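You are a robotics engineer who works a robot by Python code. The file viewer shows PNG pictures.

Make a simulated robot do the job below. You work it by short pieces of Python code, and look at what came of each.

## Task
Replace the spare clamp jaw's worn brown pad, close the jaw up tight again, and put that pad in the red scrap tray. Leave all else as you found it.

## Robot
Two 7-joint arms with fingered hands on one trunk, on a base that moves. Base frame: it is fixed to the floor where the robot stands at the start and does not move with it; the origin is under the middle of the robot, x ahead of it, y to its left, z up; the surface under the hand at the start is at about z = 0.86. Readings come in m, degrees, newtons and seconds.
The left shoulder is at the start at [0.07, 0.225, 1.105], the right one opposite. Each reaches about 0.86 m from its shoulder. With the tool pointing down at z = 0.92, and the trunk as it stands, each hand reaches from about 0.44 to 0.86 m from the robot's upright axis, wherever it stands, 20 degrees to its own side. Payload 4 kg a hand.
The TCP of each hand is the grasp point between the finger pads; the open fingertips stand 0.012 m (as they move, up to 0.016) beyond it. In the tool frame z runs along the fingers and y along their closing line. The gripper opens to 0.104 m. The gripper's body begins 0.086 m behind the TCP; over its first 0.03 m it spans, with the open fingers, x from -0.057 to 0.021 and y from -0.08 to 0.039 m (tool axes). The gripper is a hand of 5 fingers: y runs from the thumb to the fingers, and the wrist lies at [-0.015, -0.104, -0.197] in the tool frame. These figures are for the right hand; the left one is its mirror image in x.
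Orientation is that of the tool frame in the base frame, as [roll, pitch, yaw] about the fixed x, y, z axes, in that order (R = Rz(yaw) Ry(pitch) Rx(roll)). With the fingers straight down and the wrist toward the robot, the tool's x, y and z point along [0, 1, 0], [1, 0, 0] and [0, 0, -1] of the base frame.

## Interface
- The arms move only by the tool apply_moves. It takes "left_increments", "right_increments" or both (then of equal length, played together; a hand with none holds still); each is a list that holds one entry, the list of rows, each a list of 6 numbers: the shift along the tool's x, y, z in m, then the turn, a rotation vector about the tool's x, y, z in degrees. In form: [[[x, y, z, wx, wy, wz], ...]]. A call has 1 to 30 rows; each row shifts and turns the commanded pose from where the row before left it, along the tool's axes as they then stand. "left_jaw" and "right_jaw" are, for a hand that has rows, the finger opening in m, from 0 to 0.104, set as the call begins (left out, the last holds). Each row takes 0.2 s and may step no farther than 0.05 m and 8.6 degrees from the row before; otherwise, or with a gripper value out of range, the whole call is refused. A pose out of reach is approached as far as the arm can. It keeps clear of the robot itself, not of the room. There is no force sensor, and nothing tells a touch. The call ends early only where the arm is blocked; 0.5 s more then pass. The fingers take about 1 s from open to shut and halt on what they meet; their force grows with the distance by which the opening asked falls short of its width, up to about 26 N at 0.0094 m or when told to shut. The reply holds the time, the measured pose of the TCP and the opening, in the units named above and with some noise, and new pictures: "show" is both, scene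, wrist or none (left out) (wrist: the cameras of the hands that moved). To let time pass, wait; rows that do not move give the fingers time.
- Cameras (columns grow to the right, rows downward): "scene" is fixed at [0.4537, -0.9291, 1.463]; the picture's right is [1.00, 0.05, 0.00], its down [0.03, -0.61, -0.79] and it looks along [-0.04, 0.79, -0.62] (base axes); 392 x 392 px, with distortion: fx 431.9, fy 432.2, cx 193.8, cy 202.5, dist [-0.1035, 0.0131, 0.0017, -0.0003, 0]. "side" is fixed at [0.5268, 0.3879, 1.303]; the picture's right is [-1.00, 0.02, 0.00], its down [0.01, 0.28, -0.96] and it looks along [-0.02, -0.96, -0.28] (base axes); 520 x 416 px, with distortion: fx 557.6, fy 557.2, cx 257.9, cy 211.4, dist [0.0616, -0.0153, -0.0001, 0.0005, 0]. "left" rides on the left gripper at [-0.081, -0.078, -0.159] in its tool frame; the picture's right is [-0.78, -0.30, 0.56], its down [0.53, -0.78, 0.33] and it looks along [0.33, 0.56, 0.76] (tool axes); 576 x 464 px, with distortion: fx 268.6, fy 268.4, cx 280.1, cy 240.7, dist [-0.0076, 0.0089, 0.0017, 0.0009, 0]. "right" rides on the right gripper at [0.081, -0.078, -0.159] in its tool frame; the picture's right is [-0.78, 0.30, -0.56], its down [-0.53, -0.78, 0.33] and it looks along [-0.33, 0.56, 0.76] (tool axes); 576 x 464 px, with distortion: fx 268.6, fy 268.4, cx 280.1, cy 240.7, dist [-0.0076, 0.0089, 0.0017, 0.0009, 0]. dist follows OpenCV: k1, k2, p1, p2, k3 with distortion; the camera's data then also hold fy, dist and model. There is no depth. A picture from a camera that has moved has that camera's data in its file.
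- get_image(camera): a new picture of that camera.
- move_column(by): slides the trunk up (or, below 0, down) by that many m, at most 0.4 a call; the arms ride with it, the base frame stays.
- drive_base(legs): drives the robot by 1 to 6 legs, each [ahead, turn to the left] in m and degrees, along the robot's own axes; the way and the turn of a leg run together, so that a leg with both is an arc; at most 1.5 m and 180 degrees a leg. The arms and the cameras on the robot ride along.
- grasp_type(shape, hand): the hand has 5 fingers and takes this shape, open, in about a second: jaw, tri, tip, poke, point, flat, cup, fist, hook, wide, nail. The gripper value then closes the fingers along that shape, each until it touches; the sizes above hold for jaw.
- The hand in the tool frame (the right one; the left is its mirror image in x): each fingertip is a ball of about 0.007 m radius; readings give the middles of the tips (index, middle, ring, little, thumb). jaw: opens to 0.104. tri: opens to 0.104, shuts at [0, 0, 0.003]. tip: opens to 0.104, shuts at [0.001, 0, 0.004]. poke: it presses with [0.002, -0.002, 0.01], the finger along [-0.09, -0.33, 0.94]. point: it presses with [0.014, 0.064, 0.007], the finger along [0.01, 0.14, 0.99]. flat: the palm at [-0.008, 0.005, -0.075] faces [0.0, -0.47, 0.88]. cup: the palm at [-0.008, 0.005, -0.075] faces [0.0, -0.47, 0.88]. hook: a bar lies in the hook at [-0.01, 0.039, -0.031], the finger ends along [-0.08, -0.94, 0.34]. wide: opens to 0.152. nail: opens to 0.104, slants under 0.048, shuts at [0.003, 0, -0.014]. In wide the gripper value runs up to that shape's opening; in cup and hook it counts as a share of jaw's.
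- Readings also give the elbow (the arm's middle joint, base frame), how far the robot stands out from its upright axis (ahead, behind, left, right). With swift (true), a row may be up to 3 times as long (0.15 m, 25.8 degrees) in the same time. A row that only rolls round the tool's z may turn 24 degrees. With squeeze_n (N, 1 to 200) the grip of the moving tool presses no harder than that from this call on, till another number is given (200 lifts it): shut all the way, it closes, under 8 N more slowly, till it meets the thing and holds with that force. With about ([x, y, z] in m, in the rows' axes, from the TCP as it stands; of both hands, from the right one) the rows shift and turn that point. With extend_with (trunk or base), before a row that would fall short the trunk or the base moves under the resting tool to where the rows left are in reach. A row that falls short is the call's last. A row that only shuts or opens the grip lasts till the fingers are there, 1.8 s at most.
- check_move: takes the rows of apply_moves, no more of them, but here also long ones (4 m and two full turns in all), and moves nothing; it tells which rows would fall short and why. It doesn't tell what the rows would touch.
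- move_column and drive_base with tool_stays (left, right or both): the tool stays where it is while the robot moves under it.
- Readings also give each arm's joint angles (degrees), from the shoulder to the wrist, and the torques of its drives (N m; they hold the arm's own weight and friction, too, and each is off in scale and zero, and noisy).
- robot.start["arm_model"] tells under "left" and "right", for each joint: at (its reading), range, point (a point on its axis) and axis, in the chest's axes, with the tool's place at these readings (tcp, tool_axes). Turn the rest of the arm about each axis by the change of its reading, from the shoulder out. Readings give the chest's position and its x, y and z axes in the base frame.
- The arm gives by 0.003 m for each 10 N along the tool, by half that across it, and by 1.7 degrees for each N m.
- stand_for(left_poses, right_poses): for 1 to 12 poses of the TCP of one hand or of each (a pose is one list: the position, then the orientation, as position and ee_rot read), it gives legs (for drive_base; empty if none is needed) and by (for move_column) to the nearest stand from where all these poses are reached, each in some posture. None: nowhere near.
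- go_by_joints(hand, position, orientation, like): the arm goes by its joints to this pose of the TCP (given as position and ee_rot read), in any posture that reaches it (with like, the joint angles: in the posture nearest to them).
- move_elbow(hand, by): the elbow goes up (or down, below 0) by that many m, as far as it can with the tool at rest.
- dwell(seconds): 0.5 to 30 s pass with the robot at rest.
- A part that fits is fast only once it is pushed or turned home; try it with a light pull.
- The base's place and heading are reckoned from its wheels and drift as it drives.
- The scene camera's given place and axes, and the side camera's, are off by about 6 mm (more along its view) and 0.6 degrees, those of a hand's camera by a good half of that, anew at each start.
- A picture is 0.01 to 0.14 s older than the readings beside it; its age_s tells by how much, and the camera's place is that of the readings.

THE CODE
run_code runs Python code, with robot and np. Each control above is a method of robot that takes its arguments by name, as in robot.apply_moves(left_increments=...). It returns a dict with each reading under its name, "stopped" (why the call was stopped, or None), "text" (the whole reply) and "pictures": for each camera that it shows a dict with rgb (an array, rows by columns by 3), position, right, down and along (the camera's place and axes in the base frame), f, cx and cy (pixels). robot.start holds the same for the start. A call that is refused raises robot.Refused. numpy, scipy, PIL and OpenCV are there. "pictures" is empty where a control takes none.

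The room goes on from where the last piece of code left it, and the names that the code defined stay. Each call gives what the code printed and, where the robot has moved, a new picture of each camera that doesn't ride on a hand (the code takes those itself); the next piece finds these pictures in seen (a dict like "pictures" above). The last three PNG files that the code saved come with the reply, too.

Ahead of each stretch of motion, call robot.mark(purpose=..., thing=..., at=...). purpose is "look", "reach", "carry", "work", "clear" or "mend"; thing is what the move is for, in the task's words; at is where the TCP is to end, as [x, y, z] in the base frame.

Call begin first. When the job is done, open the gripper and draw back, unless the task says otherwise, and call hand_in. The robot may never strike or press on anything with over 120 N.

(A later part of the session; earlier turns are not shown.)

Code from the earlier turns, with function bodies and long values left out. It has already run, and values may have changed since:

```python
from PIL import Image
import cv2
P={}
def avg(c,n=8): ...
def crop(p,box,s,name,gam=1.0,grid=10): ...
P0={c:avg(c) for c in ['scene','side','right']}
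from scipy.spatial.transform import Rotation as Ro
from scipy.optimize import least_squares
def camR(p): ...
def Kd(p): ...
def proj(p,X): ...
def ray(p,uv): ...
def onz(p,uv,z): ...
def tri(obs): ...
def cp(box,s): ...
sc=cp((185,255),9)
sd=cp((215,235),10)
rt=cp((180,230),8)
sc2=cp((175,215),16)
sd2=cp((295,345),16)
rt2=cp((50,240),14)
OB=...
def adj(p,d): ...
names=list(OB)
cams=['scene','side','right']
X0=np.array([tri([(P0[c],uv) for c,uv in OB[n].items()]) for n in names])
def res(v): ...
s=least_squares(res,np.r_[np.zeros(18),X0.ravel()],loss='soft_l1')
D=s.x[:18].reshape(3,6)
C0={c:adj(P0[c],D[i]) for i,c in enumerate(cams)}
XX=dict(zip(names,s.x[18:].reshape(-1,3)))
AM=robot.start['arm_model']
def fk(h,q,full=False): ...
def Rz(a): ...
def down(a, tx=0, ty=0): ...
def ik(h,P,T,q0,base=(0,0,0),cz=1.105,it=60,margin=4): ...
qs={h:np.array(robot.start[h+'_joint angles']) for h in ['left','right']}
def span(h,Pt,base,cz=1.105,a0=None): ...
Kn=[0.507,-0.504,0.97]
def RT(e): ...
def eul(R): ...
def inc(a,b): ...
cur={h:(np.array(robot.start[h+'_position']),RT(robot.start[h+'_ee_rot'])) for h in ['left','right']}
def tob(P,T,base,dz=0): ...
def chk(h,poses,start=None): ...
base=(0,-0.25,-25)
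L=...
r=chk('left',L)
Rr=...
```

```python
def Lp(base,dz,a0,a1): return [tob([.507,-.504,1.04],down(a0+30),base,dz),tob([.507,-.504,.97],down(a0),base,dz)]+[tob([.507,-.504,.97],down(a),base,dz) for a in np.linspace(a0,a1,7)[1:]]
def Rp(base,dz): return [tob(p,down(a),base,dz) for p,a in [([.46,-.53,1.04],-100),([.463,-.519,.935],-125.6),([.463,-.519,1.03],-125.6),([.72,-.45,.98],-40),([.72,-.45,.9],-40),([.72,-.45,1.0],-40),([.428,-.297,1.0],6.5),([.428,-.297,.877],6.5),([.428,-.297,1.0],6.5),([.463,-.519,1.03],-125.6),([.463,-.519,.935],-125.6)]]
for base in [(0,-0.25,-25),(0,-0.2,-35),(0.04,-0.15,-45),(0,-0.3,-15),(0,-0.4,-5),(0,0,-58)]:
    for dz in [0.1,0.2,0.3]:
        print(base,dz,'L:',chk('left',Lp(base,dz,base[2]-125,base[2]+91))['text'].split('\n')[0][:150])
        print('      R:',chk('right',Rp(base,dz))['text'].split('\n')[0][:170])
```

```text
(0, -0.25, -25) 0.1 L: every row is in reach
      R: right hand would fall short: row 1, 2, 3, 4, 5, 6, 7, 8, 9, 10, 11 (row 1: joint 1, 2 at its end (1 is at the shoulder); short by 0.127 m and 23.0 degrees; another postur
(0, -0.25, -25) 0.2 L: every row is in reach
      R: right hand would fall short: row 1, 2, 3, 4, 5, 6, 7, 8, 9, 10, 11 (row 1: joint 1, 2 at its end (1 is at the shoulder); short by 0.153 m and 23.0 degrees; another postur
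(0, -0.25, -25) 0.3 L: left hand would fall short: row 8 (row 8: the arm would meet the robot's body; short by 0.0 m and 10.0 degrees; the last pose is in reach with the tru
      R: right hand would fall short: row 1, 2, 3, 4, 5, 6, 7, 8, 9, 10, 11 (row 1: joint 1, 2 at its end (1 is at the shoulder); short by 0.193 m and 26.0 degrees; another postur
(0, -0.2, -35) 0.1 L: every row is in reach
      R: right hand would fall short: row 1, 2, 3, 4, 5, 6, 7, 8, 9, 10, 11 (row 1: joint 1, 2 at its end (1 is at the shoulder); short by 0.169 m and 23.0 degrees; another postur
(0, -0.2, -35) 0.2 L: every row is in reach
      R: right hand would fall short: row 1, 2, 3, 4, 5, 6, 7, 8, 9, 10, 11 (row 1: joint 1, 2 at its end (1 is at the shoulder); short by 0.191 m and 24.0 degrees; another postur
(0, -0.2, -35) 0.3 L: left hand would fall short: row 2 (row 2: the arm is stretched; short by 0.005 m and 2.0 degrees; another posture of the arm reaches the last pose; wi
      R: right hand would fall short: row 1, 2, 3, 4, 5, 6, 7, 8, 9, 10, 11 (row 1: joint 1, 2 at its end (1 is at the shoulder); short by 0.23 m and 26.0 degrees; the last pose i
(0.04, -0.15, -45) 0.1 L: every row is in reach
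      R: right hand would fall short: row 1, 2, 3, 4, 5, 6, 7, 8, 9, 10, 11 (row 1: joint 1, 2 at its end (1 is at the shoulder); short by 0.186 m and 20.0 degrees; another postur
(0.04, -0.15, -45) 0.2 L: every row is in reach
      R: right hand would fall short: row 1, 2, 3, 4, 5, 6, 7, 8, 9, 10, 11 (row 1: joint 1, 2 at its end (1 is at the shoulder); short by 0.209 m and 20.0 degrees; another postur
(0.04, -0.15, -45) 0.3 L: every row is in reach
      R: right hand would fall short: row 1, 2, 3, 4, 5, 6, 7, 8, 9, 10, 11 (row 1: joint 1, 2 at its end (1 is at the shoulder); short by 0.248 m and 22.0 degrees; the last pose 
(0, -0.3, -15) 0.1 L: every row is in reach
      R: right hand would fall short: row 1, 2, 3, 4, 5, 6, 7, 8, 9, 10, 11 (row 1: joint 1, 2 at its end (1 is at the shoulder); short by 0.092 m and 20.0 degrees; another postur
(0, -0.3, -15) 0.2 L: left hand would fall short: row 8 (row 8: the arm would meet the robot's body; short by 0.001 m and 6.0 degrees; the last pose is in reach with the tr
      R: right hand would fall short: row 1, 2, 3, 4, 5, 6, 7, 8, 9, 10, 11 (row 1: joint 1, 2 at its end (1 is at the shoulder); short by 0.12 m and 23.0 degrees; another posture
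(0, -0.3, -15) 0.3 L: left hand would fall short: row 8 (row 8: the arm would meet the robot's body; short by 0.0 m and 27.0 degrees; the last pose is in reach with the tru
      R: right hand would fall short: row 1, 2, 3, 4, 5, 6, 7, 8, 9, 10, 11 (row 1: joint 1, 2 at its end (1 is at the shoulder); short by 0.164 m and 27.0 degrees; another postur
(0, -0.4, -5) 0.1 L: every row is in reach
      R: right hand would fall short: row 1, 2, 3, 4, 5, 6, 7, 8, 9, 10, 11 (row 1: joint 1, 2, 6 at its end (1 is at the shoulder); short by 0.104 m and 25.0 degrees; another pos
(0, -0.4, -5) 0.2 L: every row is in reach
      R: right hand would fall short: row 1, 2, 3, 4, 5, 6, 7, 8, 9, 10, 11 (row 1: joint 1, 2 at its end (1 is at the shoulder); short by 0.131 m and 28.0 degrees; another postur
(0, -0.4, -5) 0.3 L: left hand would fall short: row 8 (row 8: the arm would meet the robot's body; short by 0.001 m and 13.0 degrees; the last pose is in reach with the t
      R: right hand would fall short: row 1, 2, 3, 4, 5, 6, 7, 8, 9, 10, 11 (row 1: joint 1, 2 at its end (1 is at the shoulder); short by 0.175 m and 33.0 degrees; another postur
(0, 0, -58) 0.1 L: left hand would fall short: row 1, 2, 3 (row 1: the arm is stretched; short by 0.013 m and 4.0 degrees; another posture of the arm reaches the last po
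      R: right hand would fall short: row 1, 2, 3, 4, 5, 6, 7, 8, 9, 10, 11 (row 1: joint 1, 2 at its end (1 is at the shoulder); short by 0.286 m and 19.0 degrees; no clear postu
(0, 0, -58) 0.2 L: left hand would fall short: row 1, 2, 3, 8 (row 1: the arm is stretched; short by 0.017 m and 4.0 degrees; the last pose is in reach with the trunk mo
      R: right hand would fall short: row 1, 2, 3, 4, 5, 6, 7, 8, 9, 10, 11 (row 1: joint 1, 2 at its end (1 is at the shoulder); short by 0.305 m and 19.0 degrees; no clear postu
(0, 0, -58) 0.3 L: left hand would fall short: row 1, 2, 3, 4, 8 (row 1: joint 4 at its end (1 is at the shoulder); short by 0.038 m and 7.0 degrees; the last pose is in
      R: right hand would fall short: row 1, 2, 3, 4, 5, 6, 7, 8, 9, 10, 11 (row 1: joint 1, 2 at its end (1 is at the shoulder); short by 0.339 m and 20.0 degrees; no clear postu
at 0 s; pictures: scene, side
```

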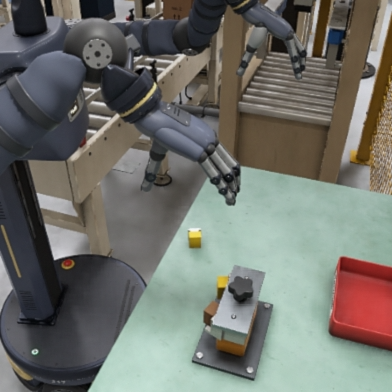

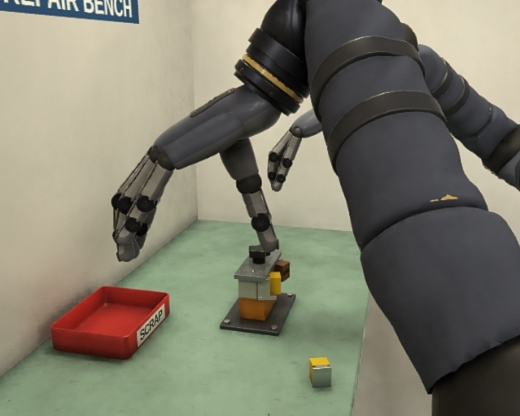

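```python
def pre(dz): return [(cur['right'][0]-[0,0,dz],cur['right'][1])]
for base in [(0,-0.25,-25),(0,-0.2,-35),(0,-0.3,-15),(0,-0.3,-25),(-0.02,-0.35,-15)]:
    for dz in [0.1,0.15,0.2]:
        print(base,dz,'R:',chk('right',pre(dz)+Rp(base,dz))['text'].split('\n')[0][:200])
rng=np.random.default_rng(0)
def best(h,P,T,base,cz,n=25):
    rg=np.array(AM[h]['range']); out=[]
    for i in range(n):
        q0=np.array([rng.uniform(20,110),rng.uniform(0,70),rng.uniform(-110,40),rng.uniform(30,110),rng.uniform(-20,140),rng.uniform(-110,-40),rng.uniform(-100,100)])
        q,ok,e=ik(h,P,T,q0,base,cz,60,0)
        if ok: out.append((min((q-rg[:,0]).min(),(rg[:,1]-q).min()),q.round(),e.round(2)))
    out.sort(key=lambda x:-x[0]); return out[0] if out else None
for base in [(0,-0.25,-25),(0,-0.3,-15)]:
  for cz in [1.2,1.3]:
    print(base,cz)
    for p,a in [([.463,-.519,.935],-125.6),([.463,-.519,1.03],-125.6),([.428,-.297,.877],6.5),([.72,-.45,.9],-40)]: print('  ',a,best('right',p,down(a),base,cz))
```

```text
(0, -0.25, -25) 0.1 R: right hand would fall short: row 3, 5, 6, 7, 8, 9, 10, 11, 12 (row 3: the arm would meet the other arm; short by 0.093 m and 23.0 degrees; another posture of the arm reaches the last pose; with extend
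(0, -0.25, -25) 0.15 R: right hand would fall short: row 4, 5, 6, 7, 11 (row 4: the arm would meet the other arm; short by 0.012 m and 0.0 degrees; another posture of the arm reaches the last pose; with extend_with the robot
(0, -0.25, -25) 0.2 R: right hand would fall short: row 5, 6, 7, 8 (row 5: the arm would meet the robot's body; short by 0.091 m and 29.0 degrees; another posture of the arm reaches the last pose; with extend_with the robot
(0, -0.2, -35) 0.1 R: right hand would fall short: row 5, 6, 7, 8, 9, 10, 11, 12 (row 5: the arm would meet the robot's body; short by 0.175 m and 55.0 degrees; another posture of the arm reaches the last pose; with extend
(0, -0.2, -35) 0.15 R: right hand would fall short: row 5, 6, 7, 8, 11 (row 5: the arm would meet the robot's body; short by 0.179 m and 56.0 degrees; another posture of the arm reaches the last pose; with extend_with the r
(0, -0.2, -35) 0.2 R: right hand would fall short: row 5, 6, 7, 8 (row 5: the arm would meet the robot's body; short by 0.189 m and 60.0 degrees; another posture of the arm reaches the last pose; with extend_with the robot
(0, -0.3, -15) 0.1 R: right hand would fall short: row 3, 4, 5, 6, 7, 8, 11, 12 (row 3: the arm would meet the other arm; short by 0.101 m and 24.0 degrees; another posture of the arm reaches the last pose; with extend_wit
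(0, -0.3, -15) 0.15 R: right hand would fall short: row 4, 5, 6, 7, 11, 12 (row 4: the arm would meet the other arm; short by 0.058 m and 0.0 degrees; another posture of the arm reaches the last pose; with extend_with the r
(0, -0.3, -15) 0.2 R: right hand would fall short: row 3, 4, 5, 6, 7 (row 3: joint 6, 7 at its end (1 is at the shoulder); short by 0.024 m and 6.0 degrees; another posture of the arm reaches the last pose; with extend_wit
(0, -0.3, -25) 0.1 R: right hand would fall short: row 2, 5, 6, 7, 8, 9, 10, 11, 12 (row 2: the arm would meet the other arm; short by 0.039 m and 7.0 degrees; another posture of the arm reaches the last pose; with extend_
(0, -0.3, -25) 0.15 R: right hand would fall short: row 5, 6, 7, 8, 9, 11, 12 (row 5: the arm would meet the robot's body; short by 0.128 m and 40.0 degrees; another posture of the arm reaches the last pose; with extend_wit
(0, -0.3, -25) 0.2 R: right hand would fall short: row 5, 6, 7, 8 (row 5: the arm would meet the robot's body; short by 0.141 m and 45.0 degrees; another posture of the arm reaches the last pose; with extend_with the robot
(-0.02, -0.35, -15) 0.1 R: right hand would fall short: row 3, 5, 6, 7, 8, 9, 10, 11, 12 (row 3: the arm would meet the other arm; short by 0.045 m and 11.0 degrees; another posture of the arm reaches the last pose; with extend
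(-0.02, -0.35, -15) 0.15 R: right hand would fall short: row 5, 6, 7, 11, 12 (row 5: the arm would meet the robot's body; short by 0.086 m and 27.0 degrees; another posture of the arm reaches the last pose; with extend_with the 
(-0.02, -0.35, -15) 0.2 R: right hand would fall short: row 5, 6, 7, 8 (row 5: the arm would meet the robot's body; short by 0.103 m and 33.0 degrees; another posture of the arm reaches the last pose; with extend_with the robot
(0, -0.25, -25) 1.2
   -125.6 (np.float64(7.160297901698016), array([ 102.,   -4., -124.,   69.,  106., -100.,  165.]), array([ 0.39, -0.19,  0.06]))
   -125.6 (np.float64(0.0), array([ 105.,    1., -108.,   70.,  101., -115.,  164.]), array([ 0.39, -0.21,  0.08]))
   6.5 (np.float64(28.419552995065494), array([ 61.,   5., -87., 107.,  28., -84.,  67.]), array([ 0.36, -0.24, -0.16]))
   -40 None
(0, -0.25, -25) 1.3
   -125.6 (np.float64(6.855272296854579), array([  78.,   -1., -104.,   61.,   76., -108.,  165.]), array([ 0.39, -0.2 , -0.07]))
   -125.6 (np.float64(5.456396562593312), array([  94.,   -0., -111.,   69.,   94., -108.,  167.]), array([ 0.4 , -0.21,  0.02]))
   6.5 (np.float64(28.95446098313583), array([ 51.,   6., -93.,  98.,  17., -72.,  67.]), array([ 0.33, -0.24, -0.21]))
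   -40 None
(0, -0.3, -15) 1.2
   -125.6 (np.float64(1.175129150389779), array([ 113.,   -3., -138.,   79.,  123.,  -88.,  171.]), array([ 0.38, -0.19,  0.11]))
   -125.6 (np.float64(1.696404387131878), array([ 119.,    3., -127.,   80.,  122., -101.,  170.]), array([ 0.37, -0.23,  0.15]))
   6.5 (np.float64(28.825650554340996), array([ 68.,   7., -94., 110.,  31., -86.,  83.]), array([ 0.38, -0.24, -0.12]))
   -40 None
(0, -0.3, -15) 1.3
   -125.6 None
   -125.6 (np.float64(1.094855197518882), array([ 112.,   -3., -138.,   79.,  123.,  -88.,  171.]), array([ 0.38, -0.19,  0.11]))
   6.5 (np.float64(30.672452960819367), array([ 49.,   8., -91., 100.,  13., -79.,  74.]), array([ 0.32, -0.25, -0.22]))
   -40 None
at 0 s; pictures: scene, side
```

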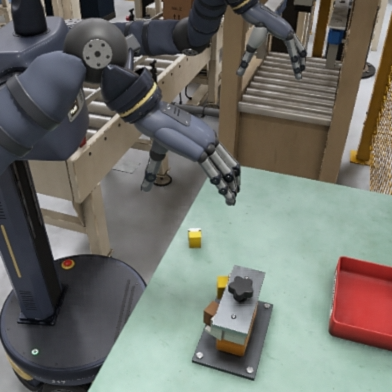

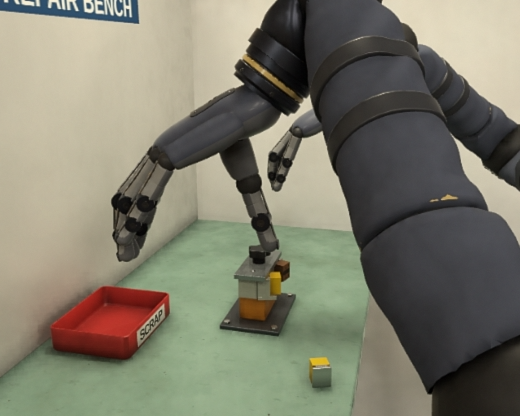

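```python
def chk2(Lq,Rq):
    n=max(len(Lq),len(Rq)); Lq=Lq+[Lq[-1]]*(n-len(Lq)); Rq=Rq+[Rq[-1]]*(n-len(Rq))
    kw={}
    for h,ps in (('left',Lq),('right',Rq)):
        rows=[];a=cur[h]
        for b in ps: rows.append(inc(a,b)); a=b
        kw[h+'_increments']=[rows]
    try: return ' | '.join(l[:170] for l in robot.check_move(**kw)['text'].split('\n') if 'fingertips' not in l)
    except robot.Refused as e: return 'REFUSED '+str(e)
print(down(0,0,20)[:,2])
def Lpad(base,dz,t):
    return [tob(p,down(a,0,tt),base,dz) for p,a,tt in [([.44,-.25,1.05],-40,0),([.46,-.5,1.04],-110,t),([.465,-.521,.935],-125.6,t),([.465,-.521,1.02],-125.6,t),([.73,-.44,.98],-55,t),([.73,-.44,.89],-55,t),([.73,-.44,1.0],-55,t),([.428,-.297,1.0],6.5,t),([.428,-.297,.877],6.5,t),([.428,-.297,1.0],6.5,t),([.465,-.521,1.03],-125.6,t),([.465,-.521,.935],-125.6,t)]]
def Rk(base,dz,a0,a1): return pre(dz)+[tob([.5,-.55,1.04],down(base[2]),base,dz),tob([.507,-.504,.97],down(a0),base,dz)]+[tob([.507,-.504,.97],down(a),base,dz) for a in np.linspace(a0,a1,7)[1:]]
for base in [(0,-0.25,-25),(0,-0.3,-15),(0,-0.2,-25),(0,-0.2,-35),(0,-0.12,-40)]:
    for dz in [0.1,0.18]:
        print(base,dz)
        for t in (0,20): print('   L',t,chk2(Lpad(base,dz,t),pre(dz)))
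        print('   R',chk2([tob([.44,-.15,1.1],down(-20),base,dz)],Rk(base,dz,base[2]-72,base[2]+144)))
```

```text
[ 0.      0.342  -0.9397]
(0, -0.25, -25) 0.1
   L 0 every row is in reach
   L 20 every row is in reach
   R left hand would fall short: row 1, 2, 3, 4, 5, 6, 7, 8, 9 (row 1: joint 4 at its end (1 is at the shoulder); short by 0.055 m and 1.0 degrees; the last pose is in reach w
(0, -0.25, -25) 0.18
   L 0 every row is in reach
   L 20 every row is in reach
   R left hand would fall short: row 1, 2, 3, 4, 5, 6, 7, 8, 9 (row 1: joint 4 at its end (1 is at the shoulder); short by 0.103 m and 1.0 degrees; the last pose is in reach w
(0, -0.3, -15) 0.1
   L 0 every row is in reach
   L 20 every row is in reach
   R every row is in reach
(0, -0.3, -15) 0.18
   L 0 every row is in reach
   L 20 every row is in reach
   R left hand would fall short: row 1, 2, 3, 4, 5, 6, 7, 8, 9 (row 1: joint 4 at its end (1 is at the shoulder); short by 0.046 m and 1.0 degrees; the last pose is in reach w
(0, -0.2, -25) 0.1
   L 0 every row is in reach
   L 20 every row is in reach
   R left hand would fall short: row 1, 2, 3, 4, 5, 6, 7, 8, 9 (row 1: joint 4 at its end (1 is at the shoulder); short by 0.022 m and 0.0 degrees; the last pose is in reach w
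(0, -0.2, -25) 0.18
   L 0 left hand would fall short: row 6 (row 6: the arm is stretched; short by 0.014 m and 0.0 degrees; another posture of the arm reaches the last pose; with extend_with the r
   L 20 every row is in reach
   R left hand would fall short: row 1, 2, 3, 4, 5, 6, 7, 8, 9 (row 1: joint 4 at its end (1 is at the shoulder); short by 0.06 m and 1.0 degrees; the last pose is in reach wi
(0, -0.2, -35) 0.1
   L 0 left hand would fall short: row 1 (row 1: joint 4 at its end (1 is at the shoulder); short by 0.025 m and 0.0 degrees; another posture of the arm reaches the last pose; w
   L 20 left hand would fall short: row 1 (row 1: joint 4 at its end (1 is at the shoulder); short by 0.025 m and 0.0 degrees; another posture of the arm reaches the last pose; w
   R left hand would fall short: row 1, 2, 3, 4, 5, 6, 7, 8, 9 (row 1: joint 4 at its end (1 is at the shoulder); short by 0.091 m and 3.0 degrees; the last pose is in reach w | right hand would fall short: row 9 (row 9: the arm is stretched; short by 0.001 m and 7.0 degrees; no clear posture reaches the last pose from here; it does with the base
(0, -0.2, -35) 0.18
   L 0 left hand would fall short: row 1 (row 1: joint 4 at its end (1 is at the shoulder); short by 0.046 m and 1.0 degrees; another posture of the arm reaches the last pose; w
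   L 20 left hand would fall short: row 1 (row 1: joint 4 at its end (1 is at the shoulder); short by 0.046 m and 1.0 degrees; another posture of the arm reaches the last pose; w
   R left hand would fall short: row 1, 2, 3, 4, 5, 6, 7, 8, 9 (row 1: joint 4 at its end (1 is at the shoulder); short by 0.134 m and 4.0 degrees; the last pose is in reach w | right hand would fall short: row 9 (row 9: joint 4 at its end (1 is at the shoulder); short by 0.001 m and 13.0 degrees; no clear posture reaches the last pose from here;
(0, -0.12, -40) 0.1
   L 0 every row is in reach
   L 20 every row is in reach
   R left hand would fall short: row 1, 2, 3, 4, 5, 6, 7, 8, 9 (row 1: joint 4 at its end (1 is at the shoulder); short by 0.052 m and 2.0 degrees; the last pose is in reach w | right hand would fall short: row 9 (row 9: the arm is stretched; short by 0.002 m and 32.0 degrees; no clear posture reaches the last pose from here; it does with the bas
(0, -0.12, -40) 0.18
   L 0 every row is in reach
   L 20 every row is in reach
   R left hand would fall short: row 1, 2, 3, 4, 5, 6, 7, 8, 9 (row 1: joint 4 at its end (1 is at the shoulder); short by 0.092 m and 4.0 degrees; the last pose is in reach w | right hand would fall short: row 3, 9 (row 3: the arm would meet the robot's body; short by 0.006 m and 6.0 degrees; no clear posture reaches the last pose from here; it
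at 0 s; pictures: scene, side
```

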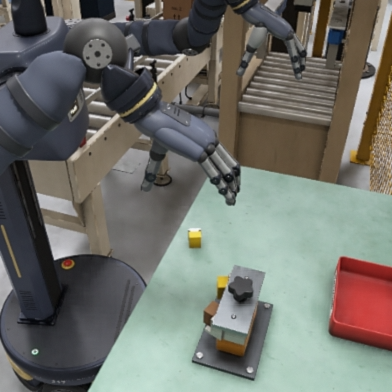

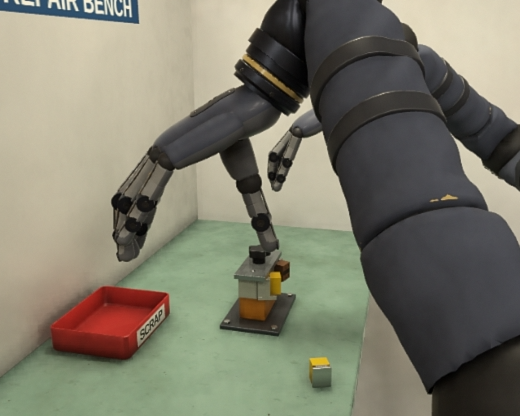

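```python
robot.mark(purpose='reach',thing='the spare clamp jaw (stand in front of it)',at=[0.29,-0.82,1.107])
r=robot.move_column(by=0.12,tool_stays='both'); print(r['text'])
r=robot.drive_base(legs=[[0,-90],[0.28,0],[0,74]]); print(r['text'])
last=r
P1={c:avg(c,6) for c in ['left','right']}
Image.fromarray(np.hstack([P1['left']['rgb'],P1['right']['rgb']])).save('c.png')
```

```text
time_s: 2.4
left_position: [0.5678, -0.08, 1.1407]
left_ee_rot: [180.0, -0.1, 90.0]
left_gripper_width: 0.1037
left_shape: jaw
left_fingertips: [[-0.0063, 0.0583, 0.0033], [0.0115, 0.0584, 0.0046], [0.0283, 0.0598, -0.0005], [0.0429, 0.0571, -0.0194], [-0.0002, -0.0586, 0.0022]]
left_joint angles: [78.7, -3.4, -54.8, 84.5, 33.5, -110.4, 60.6]
left_joint torques: [17.78, -1.1, 5.32, 0.94, -0.48, 0.43, -0.01]
left_elbow: [0.3921, 0.1893, 1.1722]
right_position: [0.424, -0.4398, 1.1036]
right_ee_rot: [180.0, 0.0, 90.0]
right_gripper_width: 0.1036
right_shape: jaw
right_fingertips: [[0.0057, 0.0576, 0.0027], [-0.0106, 0.0587, 0.0034], [-0.0285, 0.0584, 0.0], [-0.0432, 0.0565, -0.0194], [-0.0009, -0.059, 0.0018]]
right_joint angles: [7.2, 63.4, 29.3, 121.6, 68.6, -99.1, 16.6]
right_joint torques: [7.44, 13.31, 5.67, 1.37, -0.08, 0.54, -0.11]
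right_elbow: [0.1059, -0.5229, 1.0898]
trunk travel left (down, up): [-0.72, 0.22]
robot x, y, heading: [0.0022, -0.0003, -0.0]
stands out: [0.643, 0.27, 0.308, 0.598]
chest position: [0.0011, 0.0005, 1.2249]
chest axes: [[1.0, 0.0, 0.0], [0.0, 1.0, 0.0002], [0.0, -0.0002, 1.0]]
time_s: 13.6
left_position: [-0.1256, -0.8293, 1.1413]
left_ee_rot: [180.0, 0.1, -3.2]
left_gripper_width: 0.1037
left_shape: jaw
left_fingertips: [[-0.0063, 0.0583, 0.0033], [0.0115, 0.0584, 0.0046], [0.0283, 0.0598, -0.0005], [0.0429, 0.0571, -0.0194], [-0.0002, -0.0586, 0.0022]]
left_joint angles: [78.8, -3.5, -54.6, 84.5, 33.5, -110.5, 60.6]
left_joint torques: [17.52, -1.31, 5.27, 1.46, -0.68, 0.39, -0.06]
left_elbow: [0.1517, -0.6738, 1.1716]
right_position: [-0.4781, -0.6666, 1.1054]
right_ee_rot: [-180.0, 0.0, -3.2]
right_gripper_width: 0.1035
right_shape: jaw
right_fingertips: [[0.0057, 0.0576, 0.0027], [-0.0106, 0.0587, 0.0034], [-0.0285, 0.0584, 0.0], [-0.0432, 0.0565, -0.0194], [-0.0009, -0.059, 0.0018]]
right_joint angles: [7.5, 63.6, 29.1, 121.4, 68.8, -99.1, 16.6]
right_joint torques: [6.92, 12.87, 5.18, 1.4, -0.16, 0.61, -0.1]
right_elbow: [-0.5445, -0.344, 1.0916]
trunk travel left (down, up): [-0.72, 0.22]
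robot x, y, heading: [-0.0166, -0.2701, -93.3]
stands out: [0.643, 0.27, 0.308, 0.598]
chest position: [-0.0144, -0.2684, 1.2258]
chest axes: [[-0.056, -0.9984, -0.0001], [0.9984, -0.056, 0.0002], [-0.0002, -0.0001, 1.0]]
stopped in leg 2: the robot was blocked (the scanner: something stands in an arm's way); the commanded pose is now the measured one
at 14 s; pictures: scene, side, c.png
```

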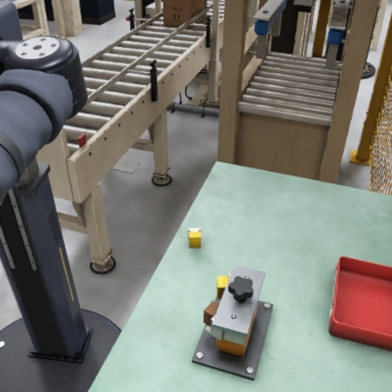

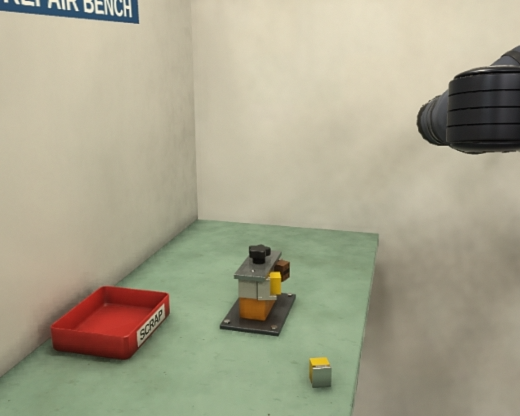

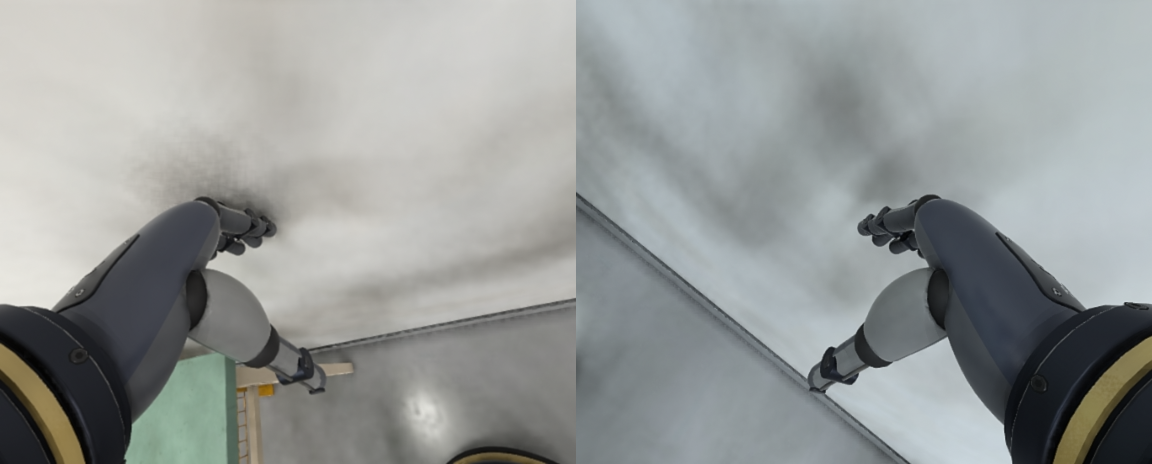

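```python
u=np.array([np.cos(np.radians(74.5)),np.sin(np.radians(74.5)),0]); n=np.array([u[1],-u[0],0])
for uv in [(197,220),(379,234)]:
    x=onz(C0['side'],uv,.855); print('table far corner',x,x@u,x@n)
for c,uvs in [('left',[(320,352),(450,326),(572,305)]),('right',[(5,212),(200,368),(290,440)])]:
    for uv in uvs:
        x=onz(P1[c],uv,0.0); print(c,x,x@u)
b=np.array([-0.0166,-0.2701,0]); print('robot u',b@u,'n',b@n)
for h in ['left','right']:
    p=np.array(last[h+'_position']);R=RT(last[h+'_ee_rot'])
    for c in ([-.058,.074,0],[.058,.074,0]):
        x=p+R@c; print(h,x@u,np.linalg.norm((x-b)[:2]),np.degrees(np.arctan2(*(x-b)[1::-1])))
```

```text
table far corner [ 0.6611 -1.0566  0.855 ] -0.8414796517885424 0.9193760081473925
table far corner [ 0.1971 -0.929   0.855 ] -0.8425543690681492 0.4382209299970314
left [ 0.3676 -1.0338  0.    ] -0.8979555285509375
left [-0.195  -0.8799  0.    ] -0.8999962394322075
left [-0.5442 -0.7766  0.    ] -0.8938085467294874
right [ 0.0975 -0.9465  0.    ] -0.8859947223140974
right [-0.8123 -0.683   0.    ] -0.8752637793317534
right [-1.3617 -0.5255  0.    ] -0.8703166921483857
robot u -0.2647127424545481 n 0.056184819855474064
left -0.9173609909746008 0.6526576315350728 -105.19276785991919
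left -0.8926495038044985 0.6387138724337653 -94.95981599145708
right -0.8547798626240408 0.7016557524362161 -138.2579602316246
right -0.8300683378161435 0.6249437156966278 -130.72375830453257
at 14 s; pictures: none, as the robot has not moved
```

```python
from scipy.spatial.transform import Slerp
MP={'left':np.array([-0.081,-0.078,-0.159]),'right':np.array([0.081,-0.078,-0.159])}
MR={}
for h in ['left','right']:
    MR[h]=down(0).T@camR(P[h] if h=='left' else P0[h])
    print(h,MR[h].T)
def toolfromcam(h,p):
    R=camR(p)@MR[h].T; return p['position']-R@MP[h],R
def meas(h,n=10,verbose=False):
    L=[toolfromcam(h,robot.get_image(camera=h)['pictures'][h]) for i in range(n)]
    if verbose: print('sd',np.std([l[0] for l in L],0),np.std([eul(L[0][1].T@l[1]) for l in L],0))
    return np.mean([l[0] for l in L],0),Ro.from_matrix([l[1] for l in L]).mean().as_matrix()
cmd={h:meas(h,12,True) for h in ['left','right']}
for h in cmd: print(cmd[h][0],eul(cmd[h][1]))
def interp(a,b,ds=0.04,da=8.0,n=None):
    d=np.linalg.norm(b[0]-a[0]); rv=Ro.from_matrix(a[1].T@b[1]).as_rotvec()
    if n is None: n=max(1,int(np.ceil(max(d/ds,np.degrees(np.linalg.norm(rv))/da)-1e-6)))
    return [(a[0]+(b[0]-a[0])*t,a[1]@Ro.from_rotvec(rv*t).as_matrix()) for t in np.arange(1,n+1)/n]
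def path(h,wps,start=None):
    a=start or cmd[h]; out=[]
    for w in wps:
        b=(np.array(w[0],float),w[1]); out+=interp(a,b,*w[2:]); a=b
    return out
def torows(h,ps):
    rows=[];a=cmd[h]
    for b in ps: rows.append([float(x) for x in inc(a,b)]); a=b
    return rows
def az(R): return np.degrees(np.arctan2(R[1,1],R[0,1]))
def report(r,hs):
    if r['stopped']: print('STOPPED',r['stopped'])
    for h in hs:
        p=np.array(r[h+'_position']);R=RT(r[h+'_ee_rot'])
        print(h,'t',r['time_s'],'pos',p,'az %.1f'%az(R),'err mm',np.round((p-cmd[h][0])*1e3,1),'deg',np.round(np.degrees(Ro.from_matrix(cmd[h][1].T@R).as_rotvec()),1),'w',r[h+'_gripper_width'],'\n   q',r[h+'_joint angles'],'tau',r[h+'_joint torques'],'elbow',r[h+'_elbow'])
def pad(d):
    n=max(len(v) for v in d.values()); return {h:v+[v[-1]]*(n-len(v)) for h,v in d.items()},n
def check(**d):
    d,n=pad(d); k=int(np.ceil(n/30)); idx=sorted(set(list(range(k-1,n,k))+[n-1]))[-30:]
    t=robot.check_move(**{h+'_increments':[torows(h,[v[i] for i in idx])] for h,v in d.items()})['text']
    t=' | '.join(l for l in t.split('\n') if 'fingertips' not in l); print('check:',t); return t.startswith('every')
def run(left=None,right=None,quiet=False,**kw):
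    global last
    d,n=pad({h:v for h,v in (('left',left),('right',right)) if v})
    for i in range(0,n,30):
        r=robot.apply_moves(**{h+'_increments':[torows(h,v[i:i+30])] for h,v in d.items()},**kw)
        last=r
        for h,v in d.items(): cmd[h]=v[i:i+30][-1]
        if r['stopped']:
            report(r,d); print(r['text'].split('\n')[-1])
            for h in d: cmd[h]=meas(h)
            return r
    if not quiet: report(r,d)
    return r
hd=-93.3
def rf(p): return Rz(hd)@np.array(p)+b
pl=path('left',[(rf([0.47,0.20,1.12]),down(hd-25))]); pr=path('right',[(rf([0.42,-0.2,1.08]),down(hd))])
pr=interp(cmd['right'],pr[-1],n=len(pl))
check(left=pl,right=pr)
```

```text
left [[-0.7761 -0.2955  0.5571]
 [ 0.5344 -0.7772  0.3323]
 [ 0.3348  0.5556  0.7611]]
right [[-0.7755  0.2948 -0.5583]
 [-0.535  -0.7764  0.3331]
 [-0.3353  0.557   0.7599]]
sd [0. 0. 0.] [0. 0. 0.]
sd [0. 0. 0.] [0. 0. 0.]
[-0.127  -0.8302  1.1429] [179.9789  -0.0652  -3.3372]
[-0.4769 -0.6639  1.1066] [-179.8745   -0.0958   -3.1225]
check: every row is in reach
at 14 s; pictures: scene, side
```

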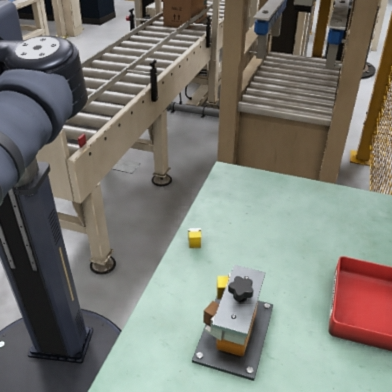

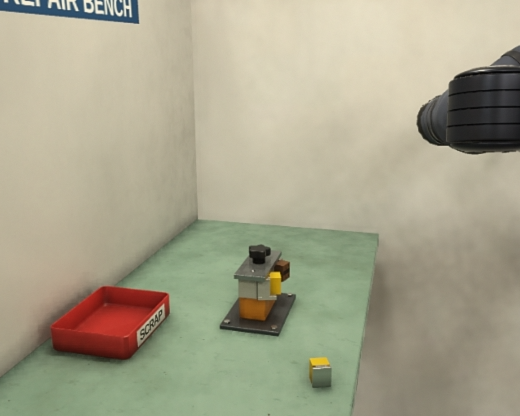

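```python
robot.mark(purpose='mend',thing='draw the hands in from the side wall',at=list(pr[-1][0]))
r=run(left=pl,right=pr); print(r['stands out'],r['robot x, y, heading'])
```

```text
left t 16.1 pos [ 0.1596 -0.7522  1.1198] az -118.1 err mm [ 3.6 -1.4 -0.2] deg [-0.2 -0.3 -0.2] w 0.1037 
   q [70.4, 58.8, -47.5, 125.5, 74.0, -86.5, 35.1] tau [11.68, 2.39, 5.96, -1.09, -0.45, 0.88, -0.11] elbow [0.4723, -0.5446, 1.1767]
right t 16.1 pos [-0.2393 -0.6807  1.0799] az -93.2 err mm [ 1.1 -2.8 -0.1] deg [ 0.  -0.  -0.1] w 0.1035 
   q [58.5, 53.6, -41.6, 140.4, 56.9, -106.5, 65.3] tau [11.11, 3.39, 5.56, 0.4, -0.6, 0.18, -0.18] elbow [-0.5098, -0.4962, 1.131]
[0.553, 0.27, 0.577, 0.558] [-0.0166, -0.2702, -93.3]
at 16 s; pictures: scene, side
```

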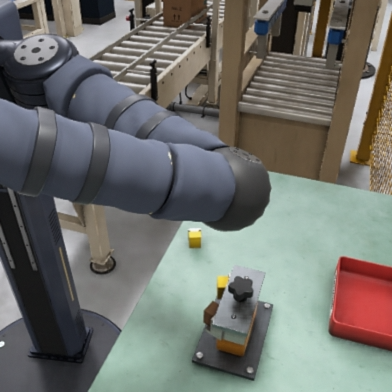

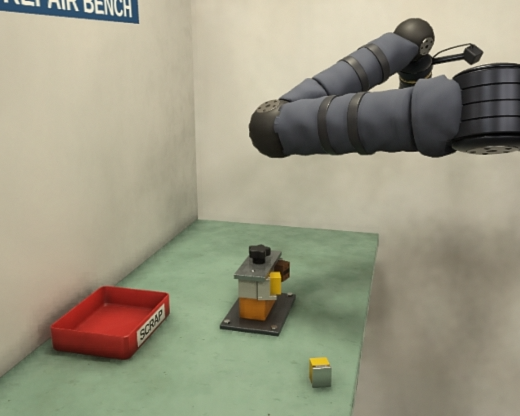

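```python
robot.mark(purpose='reach',thing='the spare clamp jaw (face it)',at=[0.33,-0.58,1.08])
r=robot.drive_base(legs=[[0,77]]); print(r['text']); last=r
for h in cmd:
    cmd[h]=(np.array(r[h+'_position']),RT(r[h+'_ee_rot'])); m=meas(h,1); print(m[0],eul(m[1]))
a1=robot.get_image(camera='right')['pictures']['right'];a2=robot.get_image(camera='right')['pictures']['right']
print(np.abs(a1['rgb'].astype(int)-a2['rgb']).mean())
P2={c:avg(c,4) for c in ['left','right']}
Image.fromarray(np.hstack([P2['left']['rgb'],P2['right']['rgb']])).save('c.png')
```

```text
time_s: 19.9
left_position: [0.4958, -0.1994, 1.1195]
left_ee_rot: [179.7, 0.2, 50.0]
left_gripper_width: 0.1037
left_shape: jaw
left_fingertips: [[-0.0063, 0.0583, 0.0033], [0.0115, 0.0584, 0.0046], [0.0283, 0.0598, -0.0005], [0.0429, 0.0571, -0.0194], [-0.0002, -0.0586, 0.0022]]
left_joint angles: [70.2, 59.0, -47.5, 125.6, 74.0, -86.3, 35.0]
left_joint torques: [12.01, 2.0, 6.01, -1.84, -0.41, 0.57, -0.08]
left_elbow: [0.355, 0.151, 1.1744]
right_position: [0.3422, -0.5753, 1.0795]
right_ee_rot: [-179.9, 0.0, 74.7]
right_gripper_width: 0.1035
right_shape: jaw
right_fingertips: [[0.0057, 0.0576, 0.0027], [-0.0106, 0.0587, 0.0034], [-0.0285, 0.0584, 0.0], [-0.0432, 0.0565, -0.0194], [-0.0009, -0.059, 0.0018]]
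right_joint angles: [58.6, 53.4, -41.7, 140.4, 56.8, -106.6, 65.4]
right_joint torques: [10.95, 3.82, 5.94, 0.13, -0.67, 0.37, -0.18]
right_elbow: [0.1048, -0.8021, 1.1312]
trunk travel left (down, up): [-0.72, 0.22]
robot x, y, heading: [-0.0163, -0.2671, -15.2]
stands out: [0.553, 0.27, 0.577, 0.558]
chest position: [-0.0143, -0.2683, 1.2256]
chest axes: [[0.9648, -0.2629, -0.0002], [0.2629, 0.9648, 0.0004], [0.0001, -0.0004, 1.0]]
[ 0.4947 -0.1985  1.1202] [179.7403   0.1618  49.9049]
[ 0.342  -0.5729  1.0789] [-179.9532   -0.2195   74.7685]
2.0857728687739465
at 20 s; pictures: scene, side, c.png
```

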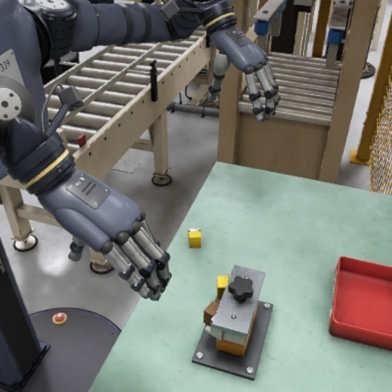

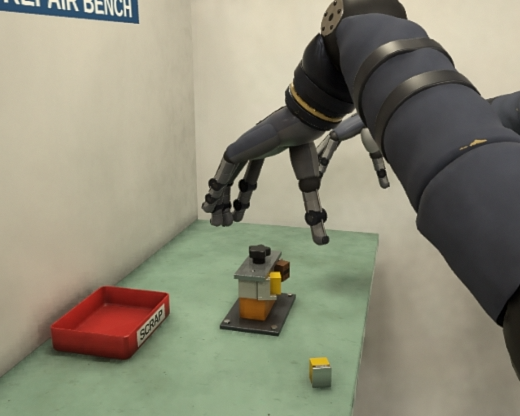

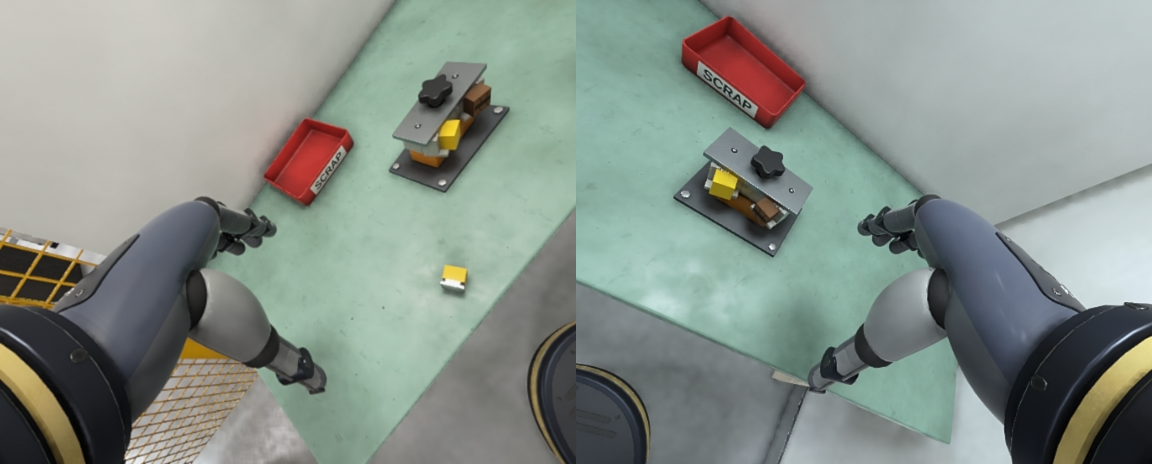

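```python
P2={c:avg(c,10) for c in ['left','right']}
crop(P2['left'],(380,55,520,195),7,'a.png',0.8)
crop(P2['right'],(90,120,245,262),7,'b.png',0.8)
crop(P2['left'],(430,255,480,305),16,'c.png',0.9,5)
for c in P2:
    print(c,{k:proj(P2[c],XX[k])[0].round(1) for k in ['A','B','dw1','dw2','b-+','b--','knob']})
```

```text
left {'A': array([427.8, 144.6]), 'B': array([393.1, 135.5]), 'dw1': array([419.3, 126.1]), 'dw2': array([457. ,  75.7]), 'b-+': array([443.7, 182.4]), 'b--': array([500.3, 109.9]), 'knob': array([436.1,  87.4])}
right {'A': array([123.6, 148.8]), 'B': array([150.4, 124. ]), 'dw1': array([155.1, 147.2]), 'dw2': array([212.4, 187.2]), 'b-+': array([106.8, 191.2]), 'b--': array([193.5, 244.2]), 'knob': array([190.3, 156.8])}
at 20 s; pictures: a.png, b.png, c.png
```

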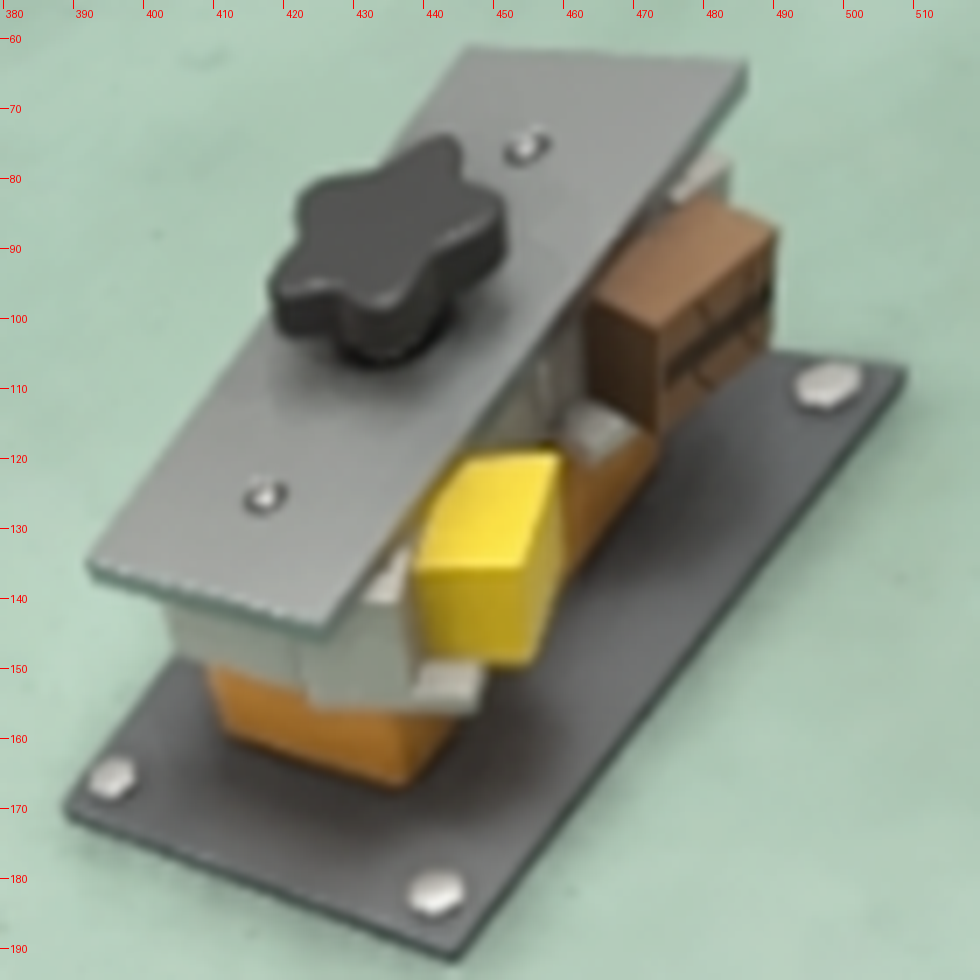

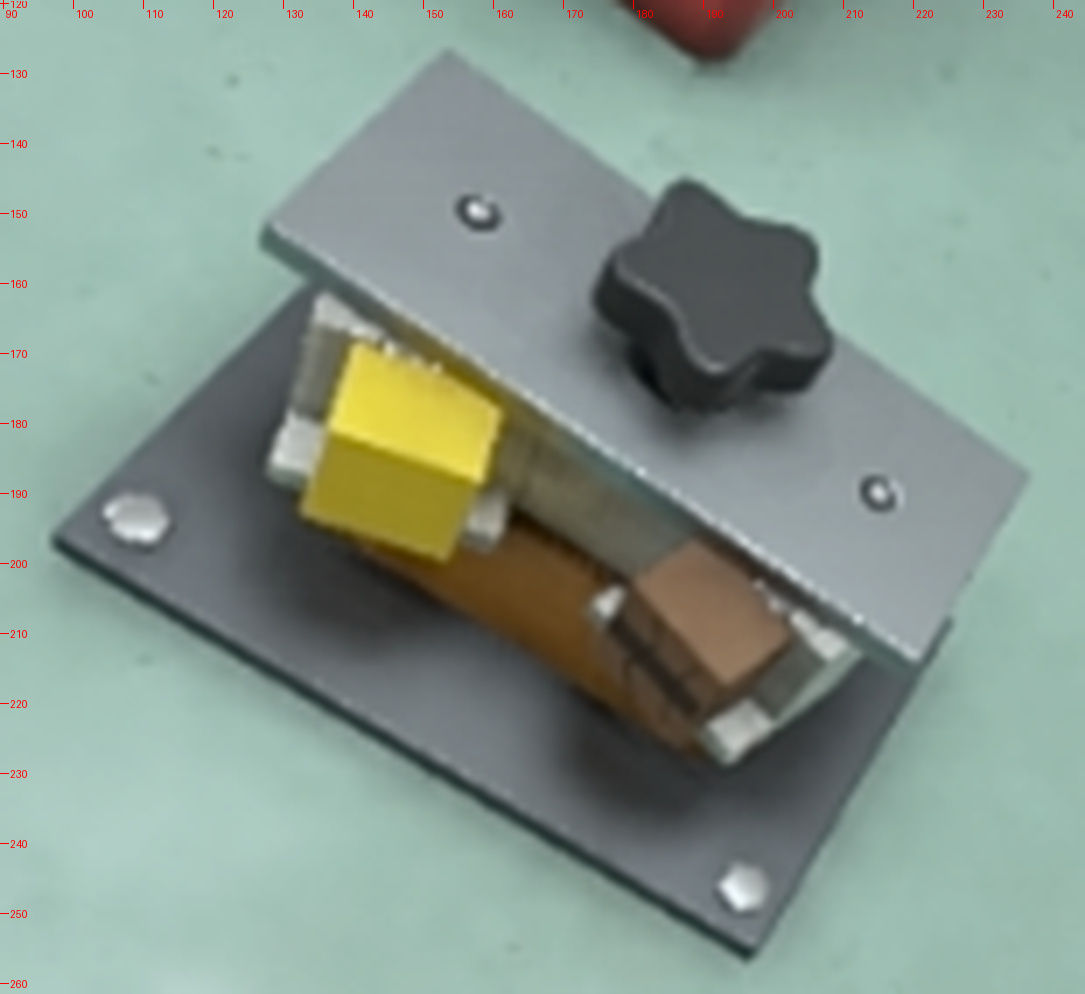

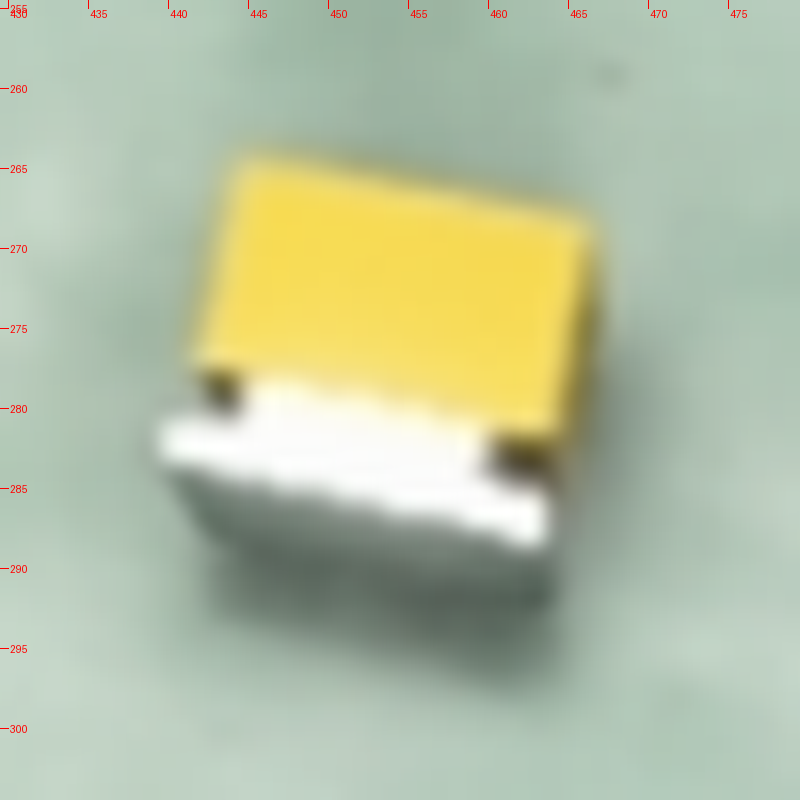

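```python
l2=cp((380,55),7); r2=cp((90,120),7); l2s=cp((430,255),16)
V={'scene':(P0['scene'],'fix'),'side':(P0['side'],'fix'),'right':(P0['right'],'old'),'L2':(P2['left'],'left'),'R2':(P2['right'],'right')}
def add(v,f,**k):
    for n,xy in k.items():
        n=n.replace('P','+').replace('M','-'); OB.setdefault(n,{})[v]=f(*xy)
del OB['D']['side']; del OB['D']['right']
add('L2',l2,A=(327,628),B=(86,562),C=(466,46),D=(748,62),dw1=(265,495),dw2=(526,146),bPP=(113,775),bMP=(437,889),bMM=(829,383),cPP=(62,803),cMP=(456,954),cMM=(908,367),y1=(557,566),y2=(560,452),br1=(657,326),br2=(779,228),br3=(586,291),y3=(416,569),knob=(388,222))
add('R2',r2,A=(266,224),B=(447,48),C=(1031,475),D=(918,660),dw1=(479,211),dw2=(879,492),bMP=(136,517),bMM=(744,886),cMP=(50,537),cMM=(750,954),y1=(327,424),y2=(482,481),y3=(355,341),y4=(503,410),br1=(632,580),br2=(731,684),br4=(790,635),br3=(694,538),knob=(725,277))
add('scene',sc,C=(565,711),bPM=(584,1031),br4=(243,548))
del OB['b+-']
add('right',rt,y4=(562,452))
add('L2',l2s,sPM=(240,150),sMM=(597,218),sMP=(558,437),sPP=(192,367))
def bundle(verbose=True):
    global XX,CV,MC
    names=[n for n in OB if len(OB[n])>1]; vs=list(V)
    X0=np.array([tri([(V[c][0],uv) for c,uv in OB[n].items()]) for n in names]); nv=len(vs)
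    def cams(v):
        M={'left':v[:6],'right':v[6:12]}; G=v[12:15]; D=v[15:15+6*nv].reshape(-1,6); C={}
        for i,c in enumerate(vs):
            p,k=V[c]
            if k!='fix': p=mount(p,M['left' if k=='left' else 'right'])
            p=adj(p,D[i])
            if k in('fix','old'):
                c0=np.array([0,-0.27,0]); p=adj(p,np.r_[Rz(np.degrees(G[2]))@(p['position']-c0)+c0+[G[0],G[1],0]-p['position'],0,0,G[2]])
            C[c]=p
        return M,G,D,C
    def res(v):
        M,G,D,C=cams(v); X=v[15+6*nv:].reshape(-1,3); r=[]
        for c in vs:
            ii=[i for i,n in enumerate(names) if c in OB[n]]
            r+=list(((proj(C[c],X[ii])-[OB[names[i]][c] for i in ii])/0.4).ravel())
        for i,c in enumerate(vs):
            s=(.004,.4) if V[c][1]=='fix' else (.0008,.12)
            r+=list(D[i,:3]/s[0])+list(D[i,3:]/np.radians(s[1]))
        for h in M: r+=list(M[h][:3]/.002)+list(M[h][3:]/np.radians(.25))
        r+=list(G/[.01,.01,.02]); return np.array(r)
    s=least_squares(res,np.r_[np.zeros(15+6*nv),X0.ravel()],loss='soft_l1',x_scale=0.01)
    MC,G,D,CV=cams(s.x); XX=dict(zip(names,s.x[15+6*nv:].reshape(-1,3)))
    if verbose:
        print('mount',MC,'drift',G)
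        for n in names: print(n,XX[n],'max res %.1f'%max(np.abs(proj(CV[c],XX[n])[0]-uv).max() for c,uv in OB[n].items()))
def mount(p,m):
    R=camR(p); return adj(p,np.r_[R@m[:3],R@m[3:]])
bundle()
```

```text
mount {'left': array([ 0.0005, -0.0007, -0.0011, -0.0001,  0.0049,  0.002 ]), 'right': array([-0.001 , -0.0006, -0.0009,  0.0009,  0.0009, -0.0001])} drift [-0.0014 -0.0012 -0.0034]
A [ 0.4977 -0.4405  0.9497] max res 0.5
B [ 0.5478 -0.4543  0.95  ] max res 0.3
D [ 0.4649 -0.5589  0.9502] max res 0.2
dw1 [ 0.5171 -0.4681  0.9511] max res 0.1
dw2 [ 0.4952 -0.5447  0.9518] max res 0.2
b++ [ 0.5604 -0.4545  0.8685] max res 0.2
b-+ [ 0.4836 -0.4326  0.8685] max res 0.3
b-- [ 0.4483 -0.5572  0.8684] max res 0.5
c++ [ 0.5721 -0.4482  0.8636] max res 0.3
c-+ [ 0.4766 -0.4209  0.8625] max res 0.2
c-- [ 0.4365 -0.5639  0.8634] max res 0.6
knob [ 0.505  -0.5058  0.9767] max res 0.7
y1 [ 0.4712 -0.4591  0.9422] max res 4.7
y2 [ 0.4722 -0.4827  0.9424] max res 0.3
br1 [ 0.465  -0.5097  0.942 ] max res 0.4
br2 [ 0.4519 -0.529   0.9419] max res 1.0
s-- [ 0.4171 -0.3094  0.8852] max res 0.3
s+- [ 0.4409 -0.3067  0.8857] max res 0.2
s++ [ 0.4391 -0.2887  0.8849] max res 0.1
s-+ [ 0.4149 -0.2917  0.8851] max res 0.1
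C [ 0.5143 -0.573   0.9505] max res 0.2
br3 [ 0.4778 -0.5178  0.9423] max res 0.4
y3 [ 0.4886 -0.458   0.9424] max res 0.0
y4 [ 0.4848 -0.482   0.9454] max res 0.1
br4 [ 0.4646 -0.5378  0.9426] max res 0.4
at 20 s; pictures: none, as the robot has not moved
```

```python
del OB['y1']['L2']
def rect(p,c,z,half=0.03,px=500,a=0,gam=0.7,tick=0.01):
    # top view: right = azimuth a, up = a+90
    from PIL import ImageDraw
    g=(np.arange(px)+.5)/px*2*half-half; U,W=np.meshgrid(g,-g)
    X=np.c_[U.ravel(),W.ravel(),0*U.ravel()]@Rz(a).T+[c[0],c[1],z]
    uv=proj(p,X).reshape(px,px,2).astype(np.float32)
    im=cv2.remap(p['rgb'],uv[...,0],uv[...,1],cv2.INTER_CUBIC)
    im=Image.fromarray((255*(im/255.)**gam).astype(np.uint8)); d=ImageDraw.Draw(im)
    if tick:
        k=int(half/tick+1e-6)
        for i in range(-k,k+1):
            for j in range(-k,k+1):
                x=(i*tick+half)/2/half*px; y=(half-j*tick)/2/half*px; s=6 if i==j==0 else 2
                d.line([x-s,y,x+s,y],fill='red'); d.line([x,y-s,x,y+s],fill='red')
    return np.array(im)
KN=np.array([0.506,-0.5064])
Image.fromarray(np.vstack([np.hstack([rect(CV[c],KN,.9762) for c in cs]) for cs in (['scene','right'],['L2','R2'])])).save('a.png')
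```

```text
at 20 s; pictures: a.png
```

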